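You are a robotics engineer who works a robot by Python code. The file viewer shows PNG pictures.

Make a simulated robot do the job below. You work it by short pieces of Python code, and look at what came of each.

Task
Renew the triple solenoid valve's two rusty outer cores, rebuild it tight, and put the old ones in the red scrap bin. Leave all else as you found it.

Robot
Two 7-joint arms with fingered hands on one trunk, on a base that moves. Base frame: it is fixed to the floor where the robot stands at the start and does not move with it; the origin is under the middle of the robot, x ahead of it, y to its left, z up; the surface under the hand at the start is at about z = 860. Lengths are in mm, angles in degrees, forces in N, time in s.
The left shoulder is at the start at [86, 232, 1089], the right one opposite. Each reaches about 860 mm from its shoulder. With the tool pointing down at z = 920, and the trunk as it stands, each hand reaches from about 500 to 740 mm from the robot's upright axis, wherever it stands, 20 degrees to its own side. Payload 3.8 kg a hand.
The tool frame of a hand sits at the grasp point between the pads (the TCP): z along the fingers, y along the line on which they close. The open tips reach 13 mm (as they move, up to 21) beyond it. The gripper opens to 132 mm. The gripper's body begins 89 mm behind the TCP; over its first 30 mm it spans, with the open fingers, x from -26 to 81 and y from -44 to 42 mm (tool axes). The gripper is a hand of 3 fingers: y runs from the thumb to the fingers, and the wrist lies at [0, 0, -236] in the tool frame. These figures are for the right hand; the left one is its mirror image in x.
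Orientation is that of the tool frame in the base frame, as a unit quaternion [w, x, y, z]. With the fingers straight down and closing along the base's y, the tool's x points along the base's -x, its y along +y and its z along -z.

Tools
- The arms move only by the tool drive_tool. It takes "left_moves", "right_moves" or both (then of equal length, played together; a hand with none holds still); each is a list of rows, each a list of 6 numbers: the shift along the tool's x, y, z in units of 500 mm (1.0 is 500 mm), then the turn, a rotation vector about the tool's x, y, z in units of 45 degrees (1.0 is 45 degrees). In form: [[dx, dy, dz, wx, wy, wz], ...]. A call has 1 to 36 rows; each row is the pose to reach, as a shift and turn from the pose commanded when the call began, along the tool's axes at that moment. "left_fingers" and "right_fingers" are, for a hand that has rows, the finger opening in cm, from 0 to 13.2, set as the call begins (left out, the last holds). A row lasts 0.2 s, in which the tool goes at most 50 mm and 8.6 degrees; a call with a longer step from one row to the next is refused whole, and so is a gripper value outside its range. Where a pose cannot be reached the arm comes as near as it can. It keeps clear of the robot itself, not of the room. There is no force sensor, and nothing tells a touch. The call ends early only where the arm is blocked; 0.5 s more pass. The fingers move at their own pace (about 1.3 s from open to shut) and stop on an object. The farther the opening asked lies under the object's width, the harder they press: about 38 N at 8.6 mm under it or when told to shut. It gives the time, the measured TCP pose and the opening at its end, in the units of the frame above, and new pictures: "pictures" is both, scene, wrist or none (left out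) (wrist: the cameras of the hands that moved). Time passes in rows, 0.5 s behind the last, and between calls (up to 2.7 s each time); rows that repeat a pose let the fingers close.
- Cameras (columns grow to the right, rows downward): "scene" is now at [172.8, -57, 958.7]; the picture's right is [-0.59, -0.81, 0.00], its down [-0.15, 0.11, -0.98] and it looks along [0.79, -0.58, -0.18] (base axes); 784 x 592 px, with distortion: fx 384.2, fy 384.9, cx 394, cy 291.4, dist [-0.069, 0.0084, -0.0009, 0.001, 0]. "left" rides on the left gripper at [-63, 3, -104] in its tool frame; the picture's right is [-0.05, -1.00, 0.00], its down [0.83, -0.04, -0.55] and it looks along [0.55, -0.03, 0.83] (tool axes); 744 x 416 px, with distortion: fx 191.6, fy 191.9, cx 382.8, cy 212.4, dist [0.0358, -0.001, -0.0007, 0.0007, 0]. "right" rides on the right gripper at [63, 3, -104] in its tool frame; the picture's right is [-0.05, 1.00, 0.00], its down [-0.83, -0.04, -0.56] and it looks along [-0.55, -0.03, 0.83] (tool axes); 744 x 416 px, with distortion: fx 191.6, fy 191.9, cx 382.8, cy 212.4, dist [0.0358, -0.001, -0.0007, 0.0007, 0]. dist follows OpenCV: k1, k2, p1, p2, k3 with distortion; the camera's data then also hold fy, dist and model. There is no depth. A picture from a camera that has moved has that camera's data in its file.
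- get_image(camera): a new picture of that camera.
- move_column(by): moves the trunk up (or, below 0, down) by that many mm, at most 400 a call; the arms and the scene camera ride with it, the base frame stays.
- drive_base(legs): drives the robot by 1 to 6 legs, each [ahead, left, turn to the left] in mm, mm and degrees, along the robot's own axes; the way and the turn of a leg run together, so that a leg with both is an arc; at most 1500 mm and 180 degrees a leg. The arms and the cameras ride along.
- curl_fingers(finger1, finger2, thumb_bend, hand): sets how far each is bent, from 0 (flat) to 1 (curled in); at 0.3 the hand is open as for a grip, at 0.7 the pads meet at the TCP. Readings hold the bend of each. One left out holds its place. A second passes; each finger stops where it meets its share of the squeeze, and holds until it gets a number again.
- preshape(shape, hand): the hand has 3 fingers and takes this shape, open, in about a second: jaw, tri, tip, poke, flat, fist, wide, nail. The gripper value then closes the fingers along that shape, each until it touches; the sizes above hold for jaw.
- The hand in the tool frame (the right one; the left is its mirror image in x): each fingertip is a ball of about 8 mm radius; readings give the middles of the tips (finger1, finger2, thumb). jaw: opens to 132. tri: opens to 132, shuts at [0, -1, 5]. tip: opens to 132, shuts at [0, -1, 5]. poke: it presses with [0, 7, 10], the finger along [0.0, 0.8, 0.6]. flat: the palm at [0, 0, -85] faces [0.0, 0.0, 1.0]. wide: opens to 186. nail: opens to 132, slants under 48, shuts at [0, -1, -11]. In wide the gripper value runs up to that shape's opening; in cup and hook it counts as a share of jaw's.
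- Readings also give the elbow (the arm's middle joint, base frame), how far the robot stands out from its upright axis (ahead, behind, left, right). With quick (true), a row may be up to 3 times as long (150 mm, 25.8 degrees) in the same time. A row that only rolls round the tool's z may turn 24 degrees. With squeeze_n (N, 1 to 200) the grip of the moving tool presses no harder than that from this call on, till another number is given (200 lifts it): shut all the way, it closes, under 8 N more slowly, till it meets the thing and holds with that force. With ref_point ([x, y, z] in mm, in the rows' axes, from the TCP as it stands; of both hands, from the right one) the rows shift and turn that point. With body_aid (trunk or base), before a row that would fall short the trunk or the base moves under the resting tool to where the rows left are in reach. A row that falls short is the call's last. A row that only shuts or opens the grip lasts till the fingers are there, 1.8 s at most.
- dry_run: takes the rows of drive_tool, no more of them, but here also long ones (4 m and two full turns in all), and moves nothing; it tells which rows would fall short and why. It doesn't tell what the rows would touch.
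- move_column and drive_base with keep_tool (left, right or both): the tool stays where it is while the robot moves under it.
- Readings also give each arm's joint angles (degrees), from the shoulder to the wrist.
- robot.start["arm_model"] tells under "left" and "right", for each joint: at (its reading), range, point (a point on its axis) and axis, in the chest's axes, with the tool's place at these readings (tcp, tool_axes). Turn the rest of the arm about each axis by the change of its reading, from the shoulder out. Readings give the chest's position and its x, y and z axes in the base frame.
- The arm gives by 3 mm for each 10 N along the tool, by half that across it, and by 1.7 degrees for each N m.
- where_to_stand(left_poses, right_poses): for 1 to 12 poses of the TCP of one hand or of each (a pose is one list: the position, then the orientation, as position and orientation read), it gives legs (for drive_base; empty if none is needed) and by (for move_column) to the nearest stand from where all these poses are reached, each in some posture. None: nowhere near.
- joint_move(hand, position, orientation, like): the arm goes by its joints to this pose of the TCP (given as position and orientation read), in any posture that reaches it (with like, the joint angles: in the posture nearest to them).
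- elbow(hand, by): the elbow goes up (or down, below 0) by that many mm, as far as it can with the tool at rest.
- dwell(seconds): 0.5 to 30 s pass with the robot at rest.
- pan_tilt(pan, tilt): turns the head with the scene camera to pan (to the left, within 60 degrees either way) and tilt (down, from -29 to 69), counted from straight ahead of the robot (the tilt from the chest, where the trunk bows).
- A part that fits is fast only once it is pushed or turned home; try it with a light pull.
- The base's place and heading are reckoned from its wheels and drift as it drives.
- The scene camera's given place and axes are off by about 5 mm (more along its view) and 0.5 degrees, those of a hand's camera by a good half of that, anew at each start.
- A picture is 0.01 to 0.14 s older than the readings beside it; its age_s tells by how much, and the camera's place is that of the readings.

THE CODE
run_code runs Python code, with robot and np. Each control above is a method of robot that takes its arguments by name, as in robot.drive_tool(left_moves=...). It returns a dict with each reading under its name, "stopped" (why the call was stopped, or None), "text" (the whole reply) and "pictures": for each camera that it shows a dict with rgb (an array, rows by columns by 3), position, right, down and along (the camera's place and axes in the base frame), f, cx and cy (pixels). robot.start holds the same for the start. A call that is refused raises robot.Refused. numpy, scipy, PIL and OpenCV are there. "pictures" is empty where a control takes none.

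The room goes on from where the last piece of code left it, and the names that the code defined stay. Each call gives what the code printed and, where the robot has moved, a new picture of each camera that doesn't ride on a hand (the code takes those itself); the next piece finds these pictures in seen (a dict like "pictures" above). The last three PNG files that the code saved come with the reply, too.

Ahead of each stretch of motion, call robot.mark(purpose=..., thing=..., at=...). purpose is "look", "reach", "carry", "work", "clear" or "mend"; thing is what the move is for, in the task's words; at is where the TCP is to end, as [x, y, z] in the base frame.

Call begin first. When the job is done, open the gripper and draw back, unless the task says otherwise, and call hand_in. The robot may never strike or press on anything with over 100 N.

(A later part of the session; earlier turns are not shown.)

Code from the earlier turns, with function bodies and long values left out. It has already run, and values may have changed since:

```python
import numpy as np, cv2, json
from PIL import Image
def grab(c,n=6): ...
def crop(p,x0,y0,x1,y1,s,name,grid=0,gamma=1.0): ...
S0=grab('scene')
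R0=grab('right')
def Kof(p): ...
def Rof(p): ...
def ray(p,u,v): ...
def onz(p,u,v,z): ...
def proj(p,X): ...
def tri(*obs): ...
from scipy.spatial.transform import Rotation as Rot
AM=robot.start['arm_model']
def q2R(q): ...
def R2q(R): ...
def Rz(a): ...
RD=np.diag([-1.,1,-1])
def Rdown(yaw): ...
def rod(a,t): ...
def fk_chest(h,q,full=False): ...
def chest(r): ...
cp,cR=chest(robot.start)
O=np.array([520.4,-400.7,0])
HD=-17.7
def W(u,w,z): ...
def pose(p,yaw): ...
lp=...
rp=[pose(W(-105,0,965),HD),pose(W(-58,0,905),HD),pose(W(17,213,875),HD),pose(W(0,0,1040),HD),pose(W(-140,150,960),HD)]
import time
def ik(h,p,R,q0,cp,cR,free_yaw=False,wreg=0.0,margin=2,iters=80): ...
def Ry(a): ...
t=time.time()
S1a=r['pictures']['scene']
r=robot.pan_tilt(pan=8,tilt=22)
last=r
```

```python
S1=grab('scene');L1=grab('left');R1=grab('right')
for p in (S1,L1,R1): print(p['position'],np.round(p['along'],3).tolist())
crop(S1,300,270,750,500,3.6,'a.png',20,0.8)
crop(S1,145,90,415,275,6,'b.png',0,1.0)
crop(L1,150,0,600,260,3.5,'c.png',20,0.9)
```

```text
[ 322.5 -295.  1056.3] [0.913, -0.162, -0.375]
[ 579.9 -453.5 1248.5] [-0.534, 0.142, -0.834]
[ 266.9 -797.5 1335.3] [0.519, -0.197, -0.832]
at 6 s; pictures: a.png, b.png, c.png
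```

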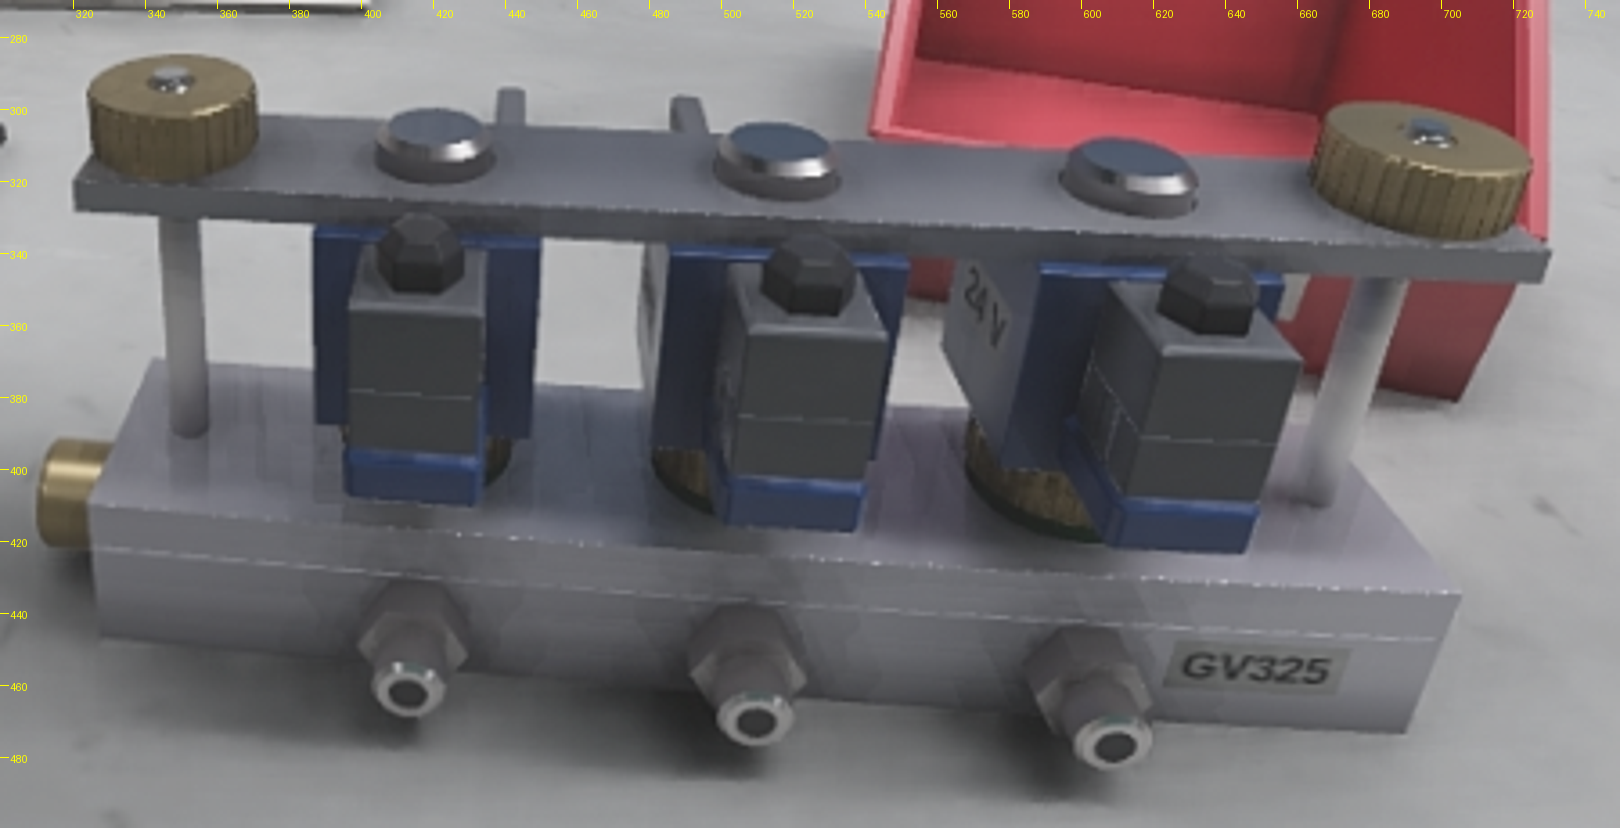

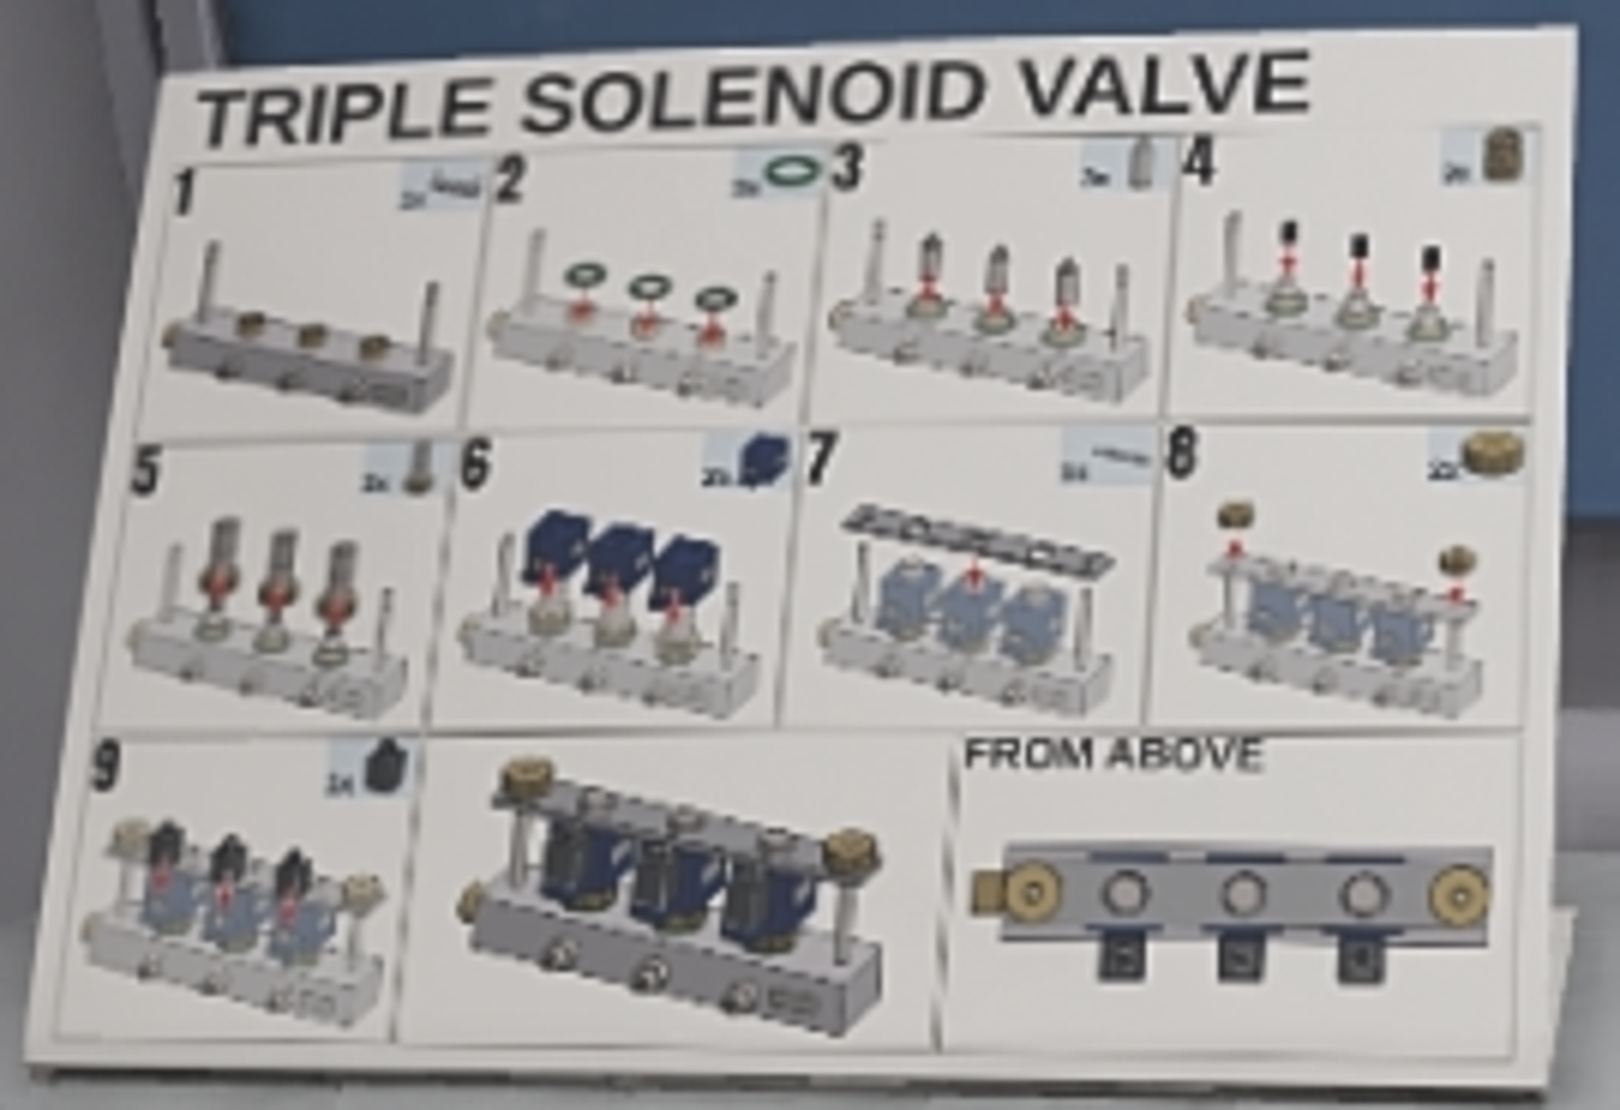

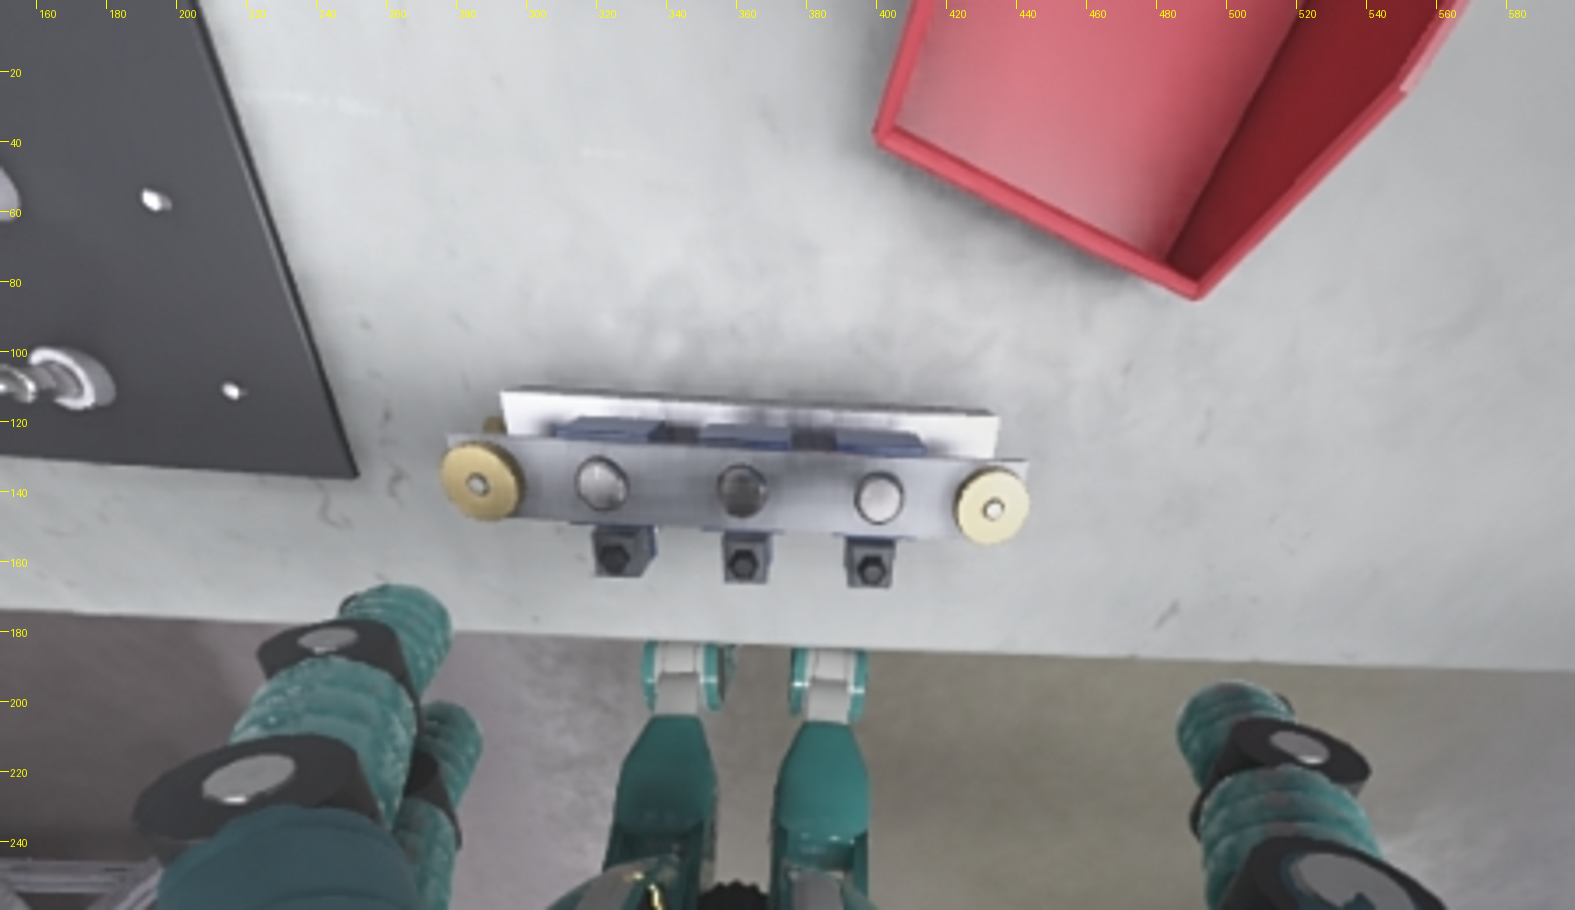

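```python
def toF(p): return Rz(-HD)@(np.array(p,float)-O)
def toB(p): return O+Rz(HD)@np.array(p,float)
def picF(p):
    q=dict(p);q['position']=toF(p['position'])
    for k in ('right','down','along'): q[k]=Rz(-HD)@np.array(p[k])
    return q
def grabF(c,n=6): return picF(grab(c,n))
s1,l1,s0,r0,s1a=picF(S1),picF(L1),picF(S0),picF(R0),picF(S1a)
def cs(x,y,x0=300,y0=270,s=3.6): return (x0+x/s-0.5,y0+y/s-0.5)
def cl(x,y): return cs(x,y,150,0,3.5)
pts=dict(studL=((171,76),(477,484)),studR=((1430,127),(994,509)),t1=((434,128),(601,483)),t2=((777,143),(742,491)),t3=((1130,158),(879,498)),
 barFR=((1549,253),None),plug1=((418,236),(613,558)),plug3=((1211,275),(872,571)),manBL=((152,360),(501,392)),binFL=((872,132),(876,130)))
for k,(a,b) in pts.items():
    if b: print(k,tri((s1,*cs(*a)),(l1,*cl(*b))))
print(s1['position'],l1['position'],toF([128,-245.7,0]),toF(last['chest position']))
crop(S1,0,270,320,440,5,'a.png',20,0.8)
crop(L1,0,0,300,200,5,'c.png',20,0.9)
Image.fromarray(R1['rgb']).resize((1488,832),Image.LANCZOS).save('r.png')
```

```text
studL (array([  2.9, 100.8, 963.6]), [0.4, 0.4])
studR (array([   3.1, -110. ,  965.7]), [1.9, 1.9])
t1 (array([  4.3,  53.7, 955.7]), [0.3, 0.3])
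t2 (array([  4.3,  -5.2, 956.5]), [0.4, 0.4])
t3 (array([  3.8, -63.2, 957.3]), [1.5, 1.5])
plug1 (array([-28.2,  53.8, 951.5]), [0.2, 0.2])
plug3 (array([-28.7, -63.8, 953.1]), [1.6, 1.6])
manBL (array([ 26.5, 115. , 887. ]), [0.2, 0.2])
binFL (array([122. , -53. , 908.9]), [0.7, 0.7])
[-220.7   40.5 1056.3] [  72.7  -32.2 1248.5] [-420.9   28.4    0. ] [-425.8   28.5 1169.8]
at 6 s; pictures: a.png, c.png, r.png
```

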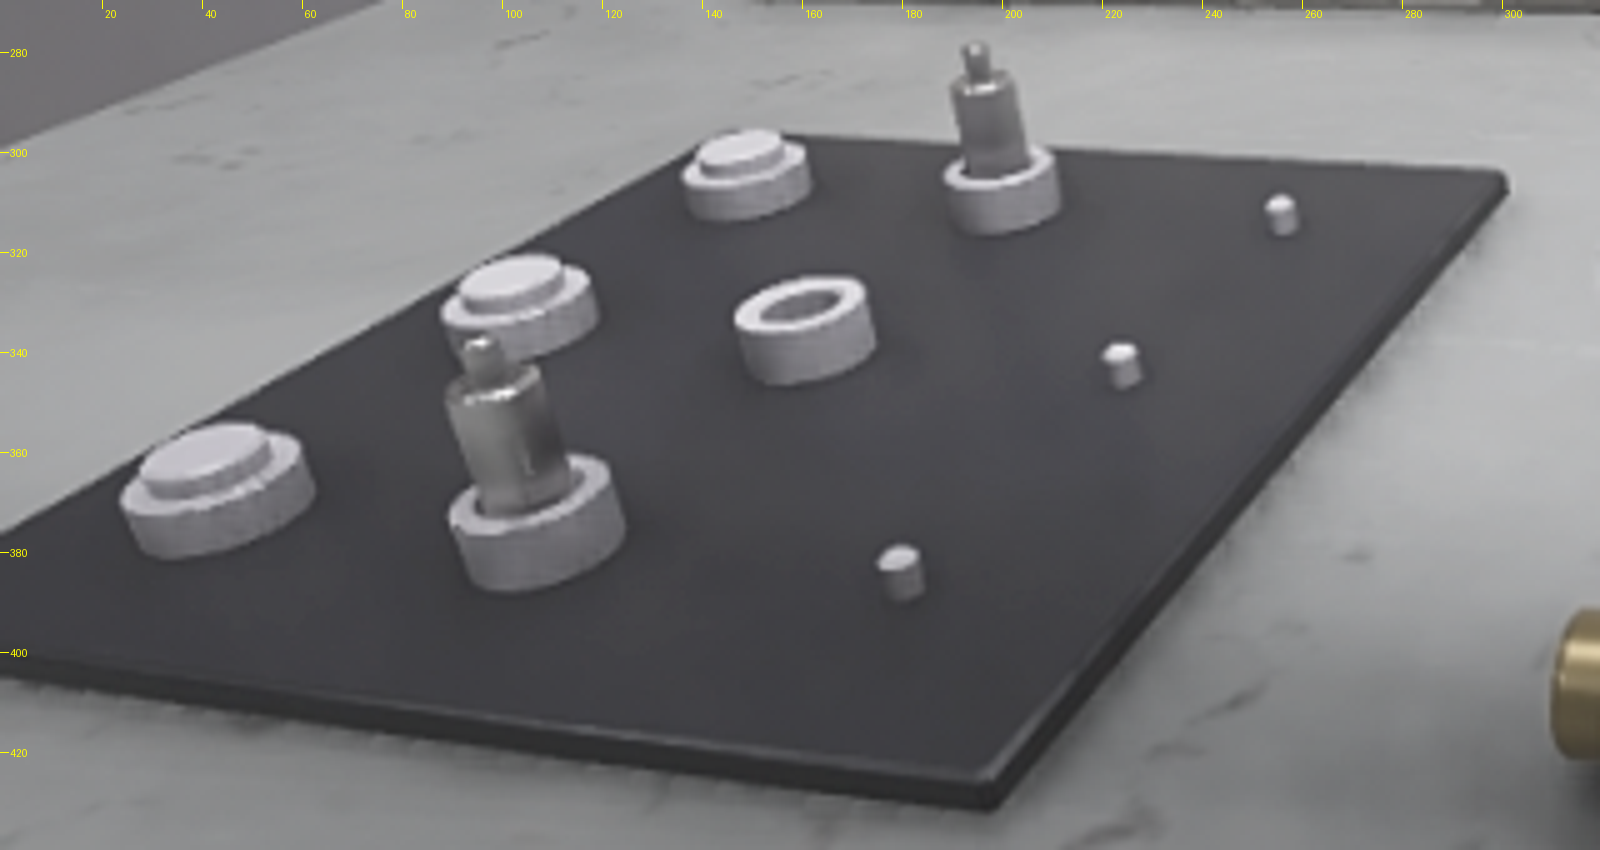

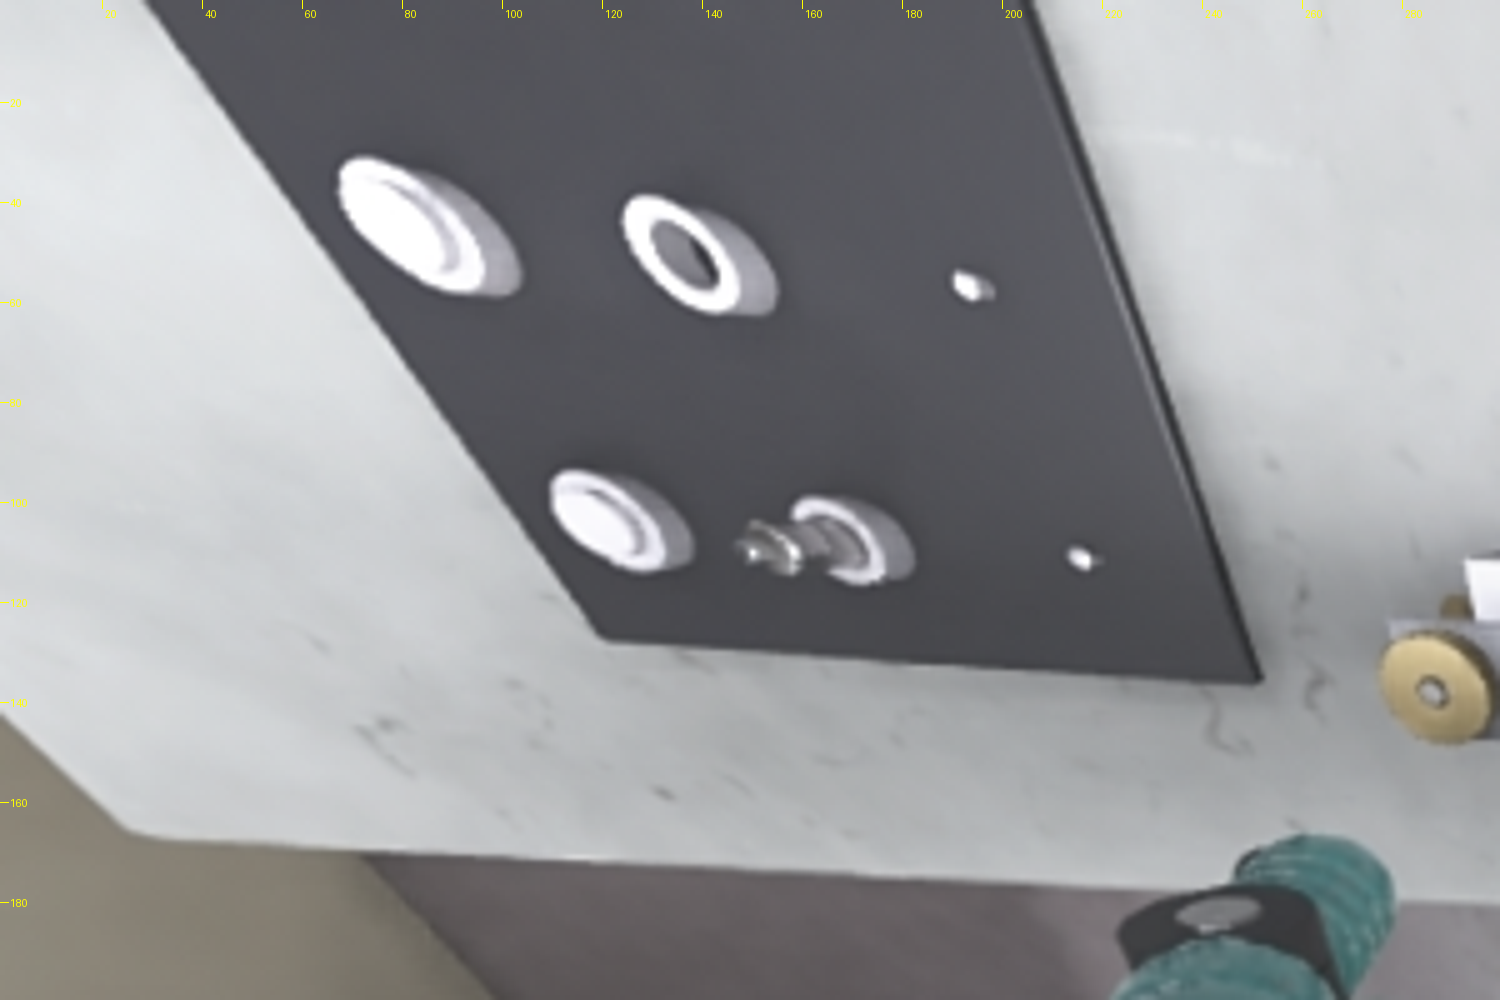

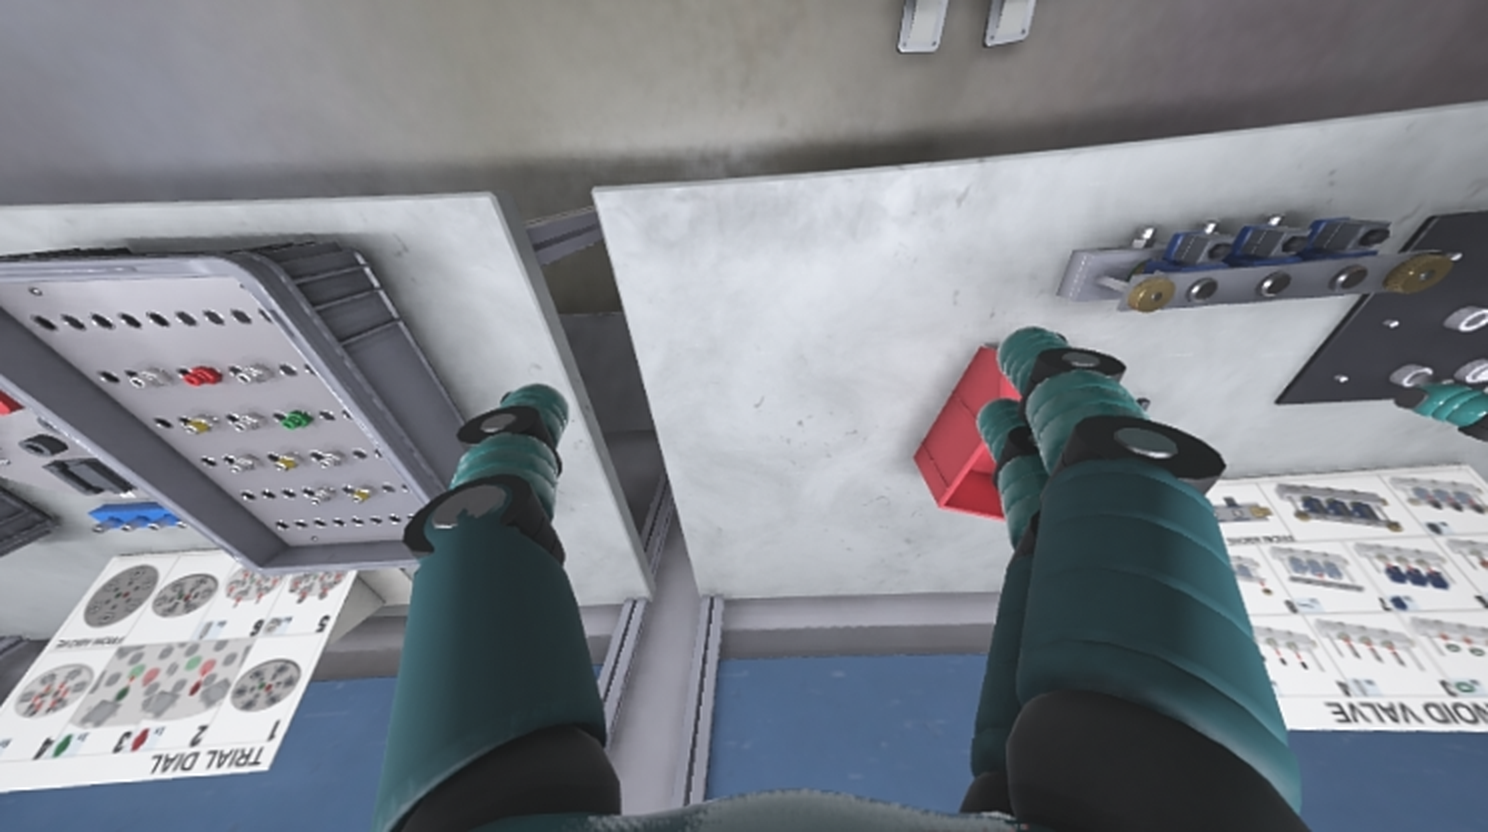

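```python
RFB=Rz(HD)
def meas(r,h): return toF(r[h+'_position']),RFB.T@q2R(r[h+'_orientation'])
def yawof(R,near=0):
    M=R@RD.T;a=np.degrees(np.arctan2(M[1,0]-M[0,1],M[0,0]+M[1,1]));return a+360*np.round((near-a)/360)
def chestF(r):
    p,R=chest(r);U,_,Vt=np.linalg.svd(R);return toF(p),RFB.T@(U@Vt)
cmd={h:meas(last,h) for h in('left','right')}
cyaw={h:yawof(cmd[h][1]) for h in cmd}
print(cmd,cyaw)
def rows_of(h,poses):
    p0,R0=cmd[h];out=[]
    for p,R in poses:
        out.append([float(v) for v in np.r_[R0.T@(p-p0)/500,np.degrees(Rot.from_matrix(R0.T@R).as_rotvec())/45]])
    return out
cpF,cRF=chestF(last)
for h,p in (('left',[3,101,968]),('right',[3,-110,968]),('left',[3,54,945]),('right',[3,-63,945]),('left',[3,-63,945]),('left',[20,325,890]),('left',[170,325,890]),('left',[150,-110,960]),('right',[150,-110,960]),('right',[213,20,880]),('left',[213,20,880])):
    q=np.array(last[h+'_joint angles']);p0=cmd[h][0]
    for t in np.linspace(0,1,8)[1:]:
        q,e,mg=ik(h,p0+(np.array(p)-p0)*t,RD,q,cpF,cRF,False,0.2,iters=20)
    print(h,p,q,round(e,1),mg.min())
```

```text
{'left': (array([  11.8,  -37.4, 1146.3]), array([[-1.,  0.,  0.],
       [ 0.,  1., -0.],
       [-0., -0., -1.]])), 'right': (array([ -57.9, -458.4, 1230.1]), array([[-1.,  0., -0.],
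       [ 0.,  1.,  0.],
       [ 0.,  0., -1.]]))} {'left': np.float64(-0.24525322979278646), 'right': np.float64(-0.4896099572480431)}
left [3, 101, 968] [112.8  50.5 -93.4 107.  -75.9  73.6 -13.4] 0.0 37.003540206220805
right [3, -110, 968] [-64.  145.   79.9 113.6 -74.   66.3 152.4] 58.9 2.0
left [3, 54, 945] [111.8  41.8 -93.8 101.9 -77.4  72.1  -9.8] 0.0 42.10029749954873
right [3, -63, 945] [-64.  145.   78.4 117.8 -76.4  60.1 156.5] 95.5 2.0
left [3, -63, 945] [115.6  21.9 -93.2  83.1 -72.8  73.2  -8.7] 0.0 41.822957204789134
left [20, 325, 890] [ 93.2  78.4 -92.9 108.9 -85.7  68.9 -40.7] 0.0 35.06325329849757
left [170, 325, 890] [ 94.8  56.  -92.3  64.2 -76.5  74.4 -63.7] 0.0 40.63279122246975
left [150, -110, 960] [112.9 -10.3 -92.3   4.  -66.7  89.9 -53. ] 28.3 2.0
right [150, -110, 960] [-64.  145.   75.5  99.3 -71.7  58.6 137.3] 137.6 2.0
right [213, 20, 880] [-64.  145.   70.2 103.4 -70.4  41.5 137.3] 269.7 2.0
left [213, 20, 880] [101.8   9.1 -92.6  23.5 -72.4  80.  -56. ] 23.9 21.471130978025435
at 6 s; pictures: none, as the robot has not moved
```

```python
rng=np.random.default_rng(0)
rg=np.array(AM['right']['range'])
sols=[]
for i in range(25):
    q,e,mg=ik('right',[3,-110,1010],RD,rng.uniform(rg[:,0],rg[:,1]),cpF,cRF,False,0.5,iters=80)
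    if e<1: sols.append(q);print(q,mg.min())
d=robot.dry_run(right_moves=rows_of('right',[(np.array([3,-110,1020.]),Rdown(0))]));print(d['text'])
d=robot.dry_run(left_moves=rows_of('left',[(np.array([3,101,1020.]),Rdown(-140))]));print(d['text'])
```

```text
[111.9  61.7 -88.2 110.4 106.3 -80.2 -20.5] 33.57368809054961
[111.1  61.7 -87.2 110.4 105.9 -80.8 -20.4] 33.57588155334847
[111.1  61.7 -87.2 110.4 105.9 -80.8 -20.4] 33.57590254730111
[111.1  61.7 -87.2 110.4 105.9 -80.8 -20.4] 33.576312207827144
[ 128.    59.7 -109.6  110.3  -64.7   67.3  154.4] 17.625725179137987
[111.1  61.7 -87.2 110.4 105.9 -80.8 -20.4] 33.57583117994179
right hand would fall short: row 1 (row 1: joint 2 at its end (1 is at the shoulder); short by 66.0 mm and 0.0 degrees; the last pose is in reach with the trunk moved by -50.0 mm; with body_aid the robot looks for a place from which the rows are in reach)
right fingertips at the last pose, as now bent (base frame): [[500.0, -432.0, 1016.0], [522.0, -439.0, 1016.0], [466.0, -577.0, 1017.0]]
every row is in reach
left fingertips at the last pose, as now bent (base frame): [[570.0, -378.0, 1014.0], [593.0, -369.0, 1014.0], [525.0, -235.0, 1016.0]]
at 6 s; pictures: scene
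```

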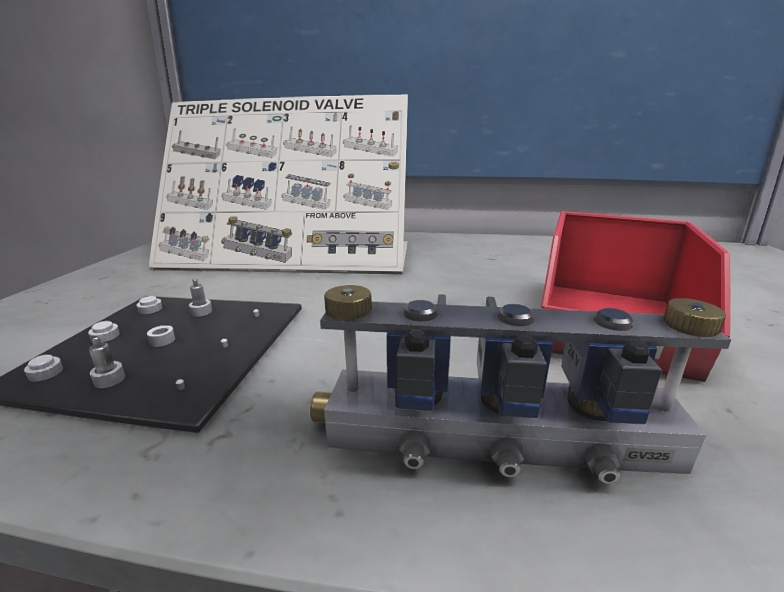

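```python
LOG=[]
def plan(h,wps,vmax=40,wmax=8.3,acc=12,blend=25,vend=None):
    """wps: (x,y,z,yaw[,v]); returns array of 4-vectors, one a row"""
    pts=[np.r_[cmd[h][0],cyaw[h]]]+[np.array(w[:4],float) for w in wps]
    vs=[(w[4] if len(w)>4 else vmax) for w in wps]
    dense=[pts[0]];dv=[]
    def line(a,b,v):
        n=max(2,int(max(np.linalg.norm((b-a)[:3]),abs((b-a)[3]))/0.25))
        for t in np.linspace(0,1,n+1)[1:]: dense.append(a+(b-a)*t);dv.append(v)
    cur=pts[0]
    for i in range(1,len(pts)):
        if i<len(pts)-1:
            a,b,c=pts[i-1],pts[i],pts[i+1]
            l1=np.linalg.norm((b-a)[:3]);l2=np.linalg.norm((c-b)[:3])
            rr=min(blend,0.45*l1,0.45*l2)
            if rr>0.5:
                A=b+(a-b)*rr/l1;C=b+(c-b)*rr/l2
                line(cur,A,vs[i-1])
                for t in np.linspace(0,1,int(rr*8)+3)[1:]:
                    dense.append((1-t)**2*A+2*t*(1-t)*b+t*t*C);dv.append(vs[i-1]*(1-t)+vs[i]*t)
                cur=C;continue
        line(cur,pts[i],vs[i-1]);cur=pts[i]
    D=np.array(dense);dd=np.diff(D,axis=0);dp=np.linalg.norm(dd[:,:3],axis=1);dy=np.abs(dd[:,3])
    ds=np.maximum(np.hypot(dp,dy*1.5),1e-9)
    vl=ds/np.maximum(np.maximum(dp/np.array(dv),dy/wmax),1e-12)
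    v=np.r_[0,np.minimum(vl[:-1],vl[1:]),0]
    for i in range(1,len(v)): v[i]=min(v[i],np.sqrt(v[i-1]**2+2*acc*ds[i-1]))
    for i in range(len(v)-2,-1,-1): v[i]=min(v[i],np.sqrt(v[i+1]**2+2*acc*ds[i]))
    T=np.r_[0,np.cumsum(2*ds/np.maximum(v[:-1]+v[1:],1e-6))]
    return T,D
def sample(TD,n=None):
    T,D=TD
    if n is None: n=max(1,int(np.ceil(T[-1])))
    tt=np.linspace(0,T[-1],n+1)[1:]
    return np.array([np.interp(tt,T,D[:,k]) for k in range(4)]).T
def show(r,hs=('left','right')):
    for h in hs:
        p,R=meas(r,h);tilt=np.degrees(Rot.from_matrix(R@cmd[h][1].T).as_rotvec())
        print(h,'pos',p,'err',p-cmd[h][0],'yaw %.1f'%yawof(R,cyaw[h]),'rot err',tilt,'w',r[h+'_gripper_width'],'tips',r[h+'_fingertips'],'q',np.round(r[h+'_joint angles']).tolist())
    if r['stopped']: print('STOPPED',r['stopped'],r['text'][:600])
def run(seq,fing={},**kw):
    """seq: dict hand-> array of 4-vectors"""
    global last
    a={}
    for h,s in seq.items():
        a[h+'_moves']=rows_of(h,[(x[:3],Rdown(x[3])) for x in s])
        if h in fing: a[h+'_fingers']=fing[h]/10
    r=robot.drive_tool(**a,**kw);last=r
    for h,s in seq.items():
        cmd[h]=(np.array(s[-1][:3]),Rdown(s[-1][3]));cyaw[h]=float(s[-1][3])
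    LOG.append((dict(cmd),{k:v for k,v in r.items() if k!='pictures'}))
    show(r,list(seq))
    return r
def go(left=None,right=None,lf=None,rf=None,nmin=1,hold=0,pk={},dry=False,**kw):
    TD={h:plan(h,w,**pk) for h,w in(('left',left),('right',right)) if w}
    n=max(nmin,max(int(np.ceil(t[0][-1])) for t in TD.values()))
    seq={h:sample(t,n) for h,t in TD.items()}
    if hold: seq={h:np.vstack([s]+[s[-1:]]*hold) for h,s in seq.items()}
    if dry:
        print(n,robot.dry_run(**{h+'_moves':rows_of(h,[(x[:3],Rdown(x[3])) for x in s]) for h,s in seq.items()})['text']);return seq
    fing={h:f for h,f in(('left',lf),('right',rf)) if f is not None}
    return run(seq,fing,**kw)
def mark(purpose,thing,p): robot.mark(purpose=purpose,thing=thing,at=[float(round(v,1)) for v in toB(p[:3])])
mark('reach','left thumb nut',[3,101,1005])
r=go(left=[(3,101,1005,-150)],lf=55)
L2=grabF('left');rL2=last
mark('reach','right thumb nut',[3,-110,1045])
try:
    r=robot.joint_move(hand='right',position=[float(v) for v in toB([3,-110,1045])],orientation=R2q(RFB@Rdown(0)),like=[111,62,-87,108,-74,84,160]);last=r
    cmd['right']=(np.array([3,-110,1045.]),Rdown(0));cyaw['right']=0.
    show(r);print(r['text'])
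except robot.Refused as e: print(e)
R2=grabF('right');S2=grabF('scene')
crop(L2,0,0,744,416,2,'l.png',50);crop(R2,0,0,744,416,2,'r.png',50)
```

```text
left pos [   3.8  101.  1006.2] err [0.8 0.  1.2] yaw -150.0 rot err [-0.2 -0.1 -0. ] w 54.6 tips [[-12.1, 34.7, 4.7], [12.4, 34.3, 4.9], [0.2, -35.6, 3.3]] q [94.0, 47.0, -62.0, 106.0, -86.0, 98.0, -161.0]
left pos [   3.8  100.7 1005.7] err [ 0.8 -0.3  0.7] yaw -149.9 rot err [-0.2 -0.1  0.1] w 54.6 tips [[-12.1, 34.7, 4.7], [12.4, 34.3, 4.9], [0.2, -35.6, 3.3]] q [95.0, 48.0, -64.0, 106.0, -85.0, 97.0, -160.0]
right pos [   3.6 -109.4 1045. ] err [ 0.6  0.6 -0. ] yaw -0.4 rot err [ 0.2  0.1 -0.4] w 131.8 tips [[12.0, 73.6, 5.0], [-11.8, 74.3, 4.6], [0.3, -74.8, 3.4]] q [112.0, 62.0, -83.0, 109.0, -71.0, 86.0, 159.0]
clock: 14.8
left_position: [554.6, -305.9, 1005.7]
left_orientation: [0.002, 0.994, 0.108, 0.0]
left_gripper_width: 54.6
left_shape: jaw
left_bend: [0.53, 0.53, 0.53]
left_fingertips: [[-12.1, 34.7, 4.7], [12.4, 34.3, 4.9], [0.2, -35.6, 3.3]]
left_joint angles: [95.3, 47.8, -63.5, 106.1, -85.1, 97.2, -160.5]
left_elbow: [561.6, -11.1, 1199.0]
right_position: [490.6, -506.0, 1045.0]
right_orientation: [-0.001, 0.157, 0.988, 0.002]
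right_gripper_width: 131.8
right_shape: jaw
right_bend: [0.3, 0.3, 0.3]
right_fingertips: [[12.0, 73.6, 5.0], [-11.8, 74.3, 4.6], [0.3, -74.8, 3.4]]
right_joint angles: [112.4, 62.4, -82.7, 108.7, -71.3, 86.0, 159.1]
right_elbow: [283.6, -720.8, 1291.9]
trunk travel left (down, up): [-465.0, 17.0]
robot x, y, heading: [128.0, -245.7, -18.1]
stands out: [479.0, 280.0, 421.0, 472.0]
chest position: [123.8, -245.1, 1168.9]
chest axes: [[0.9305, -0.3036, -0.205], [0.3102, 0.9507, 0.0], [0.1949, -0.0636, 0.9788]]
head pan, tilt: [8.0, 22.1]
at 15 s; pictures: scene, l.png, r.png
```

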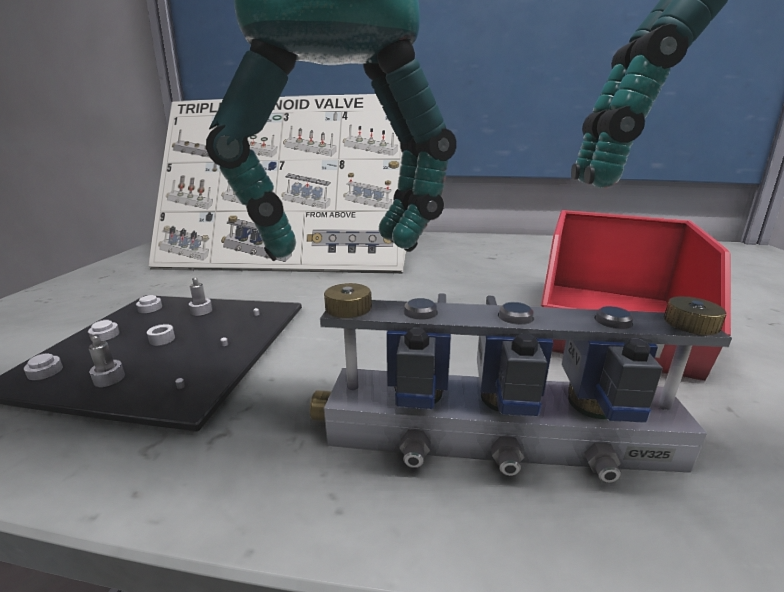

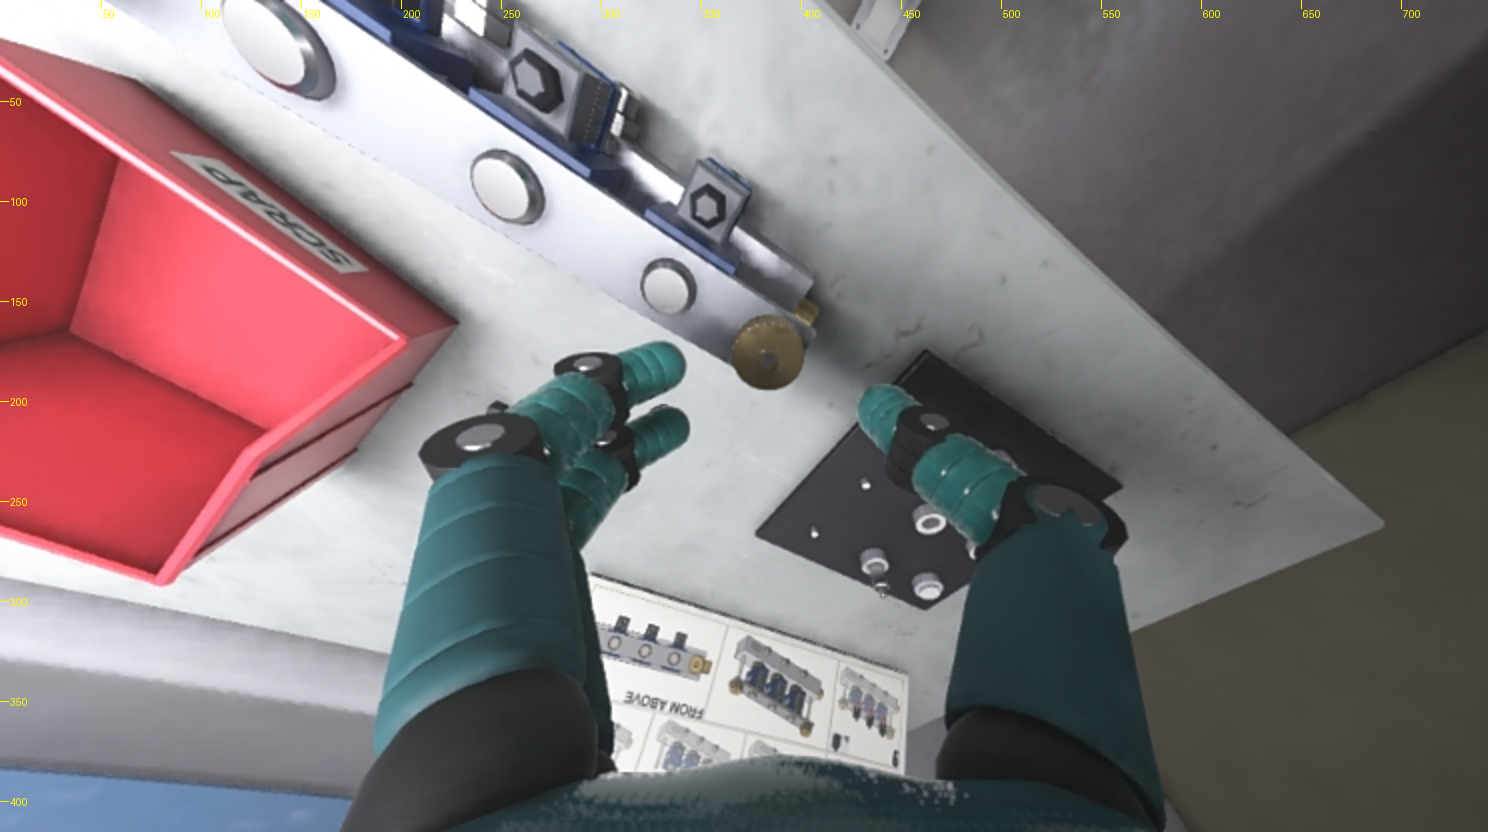

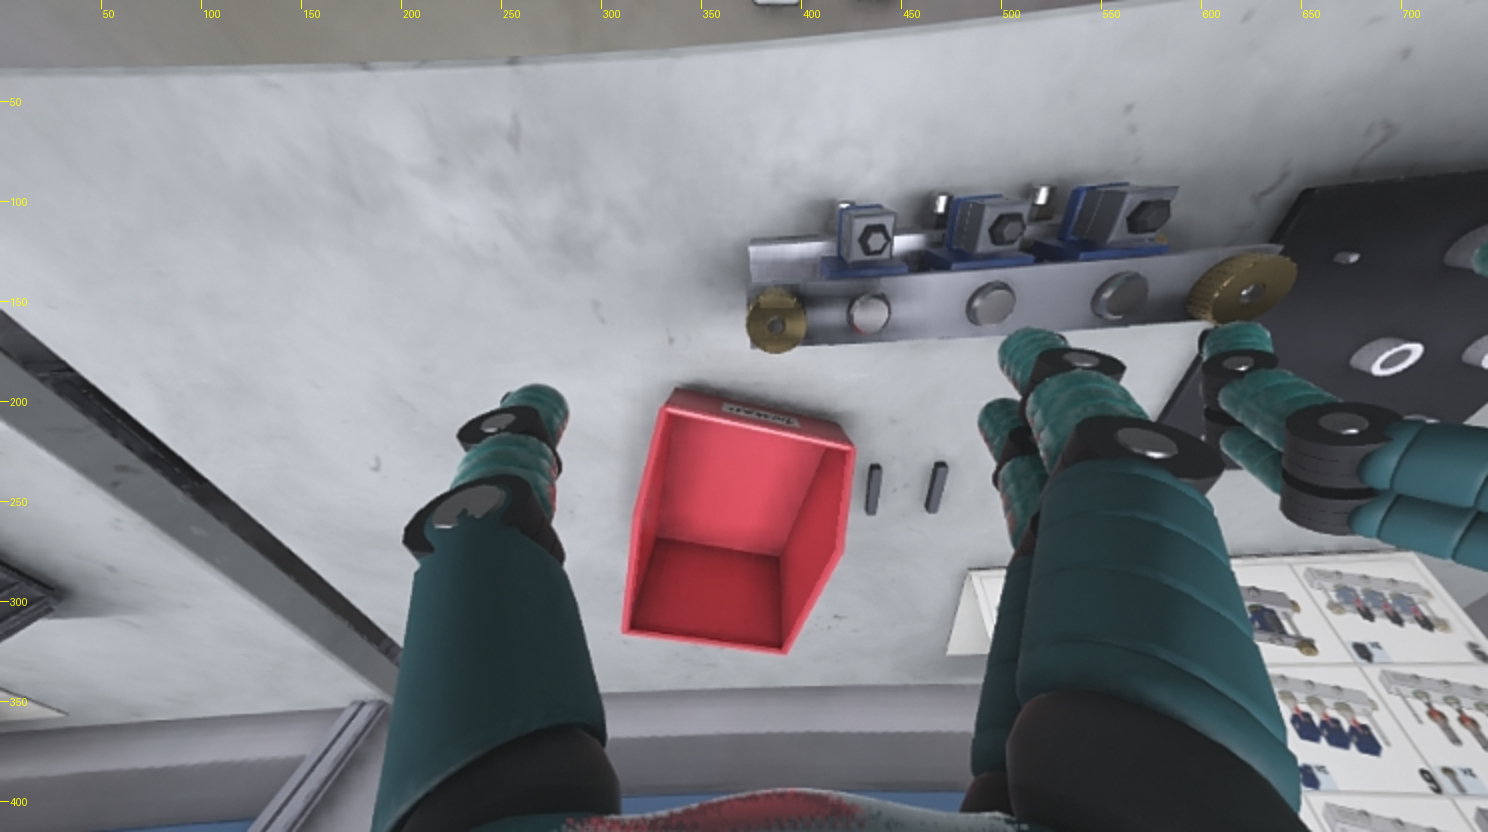

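```python
crop(L2,230,20,420,205,6,'l.png',10);crop(R2,360,85,660,190,5.3,'r.png',10)
crop(S2,190,20,480,330,4,'s.png',20,0.8)
```

```text
at 15 s; pictures: l.png, r.png, s.png
```

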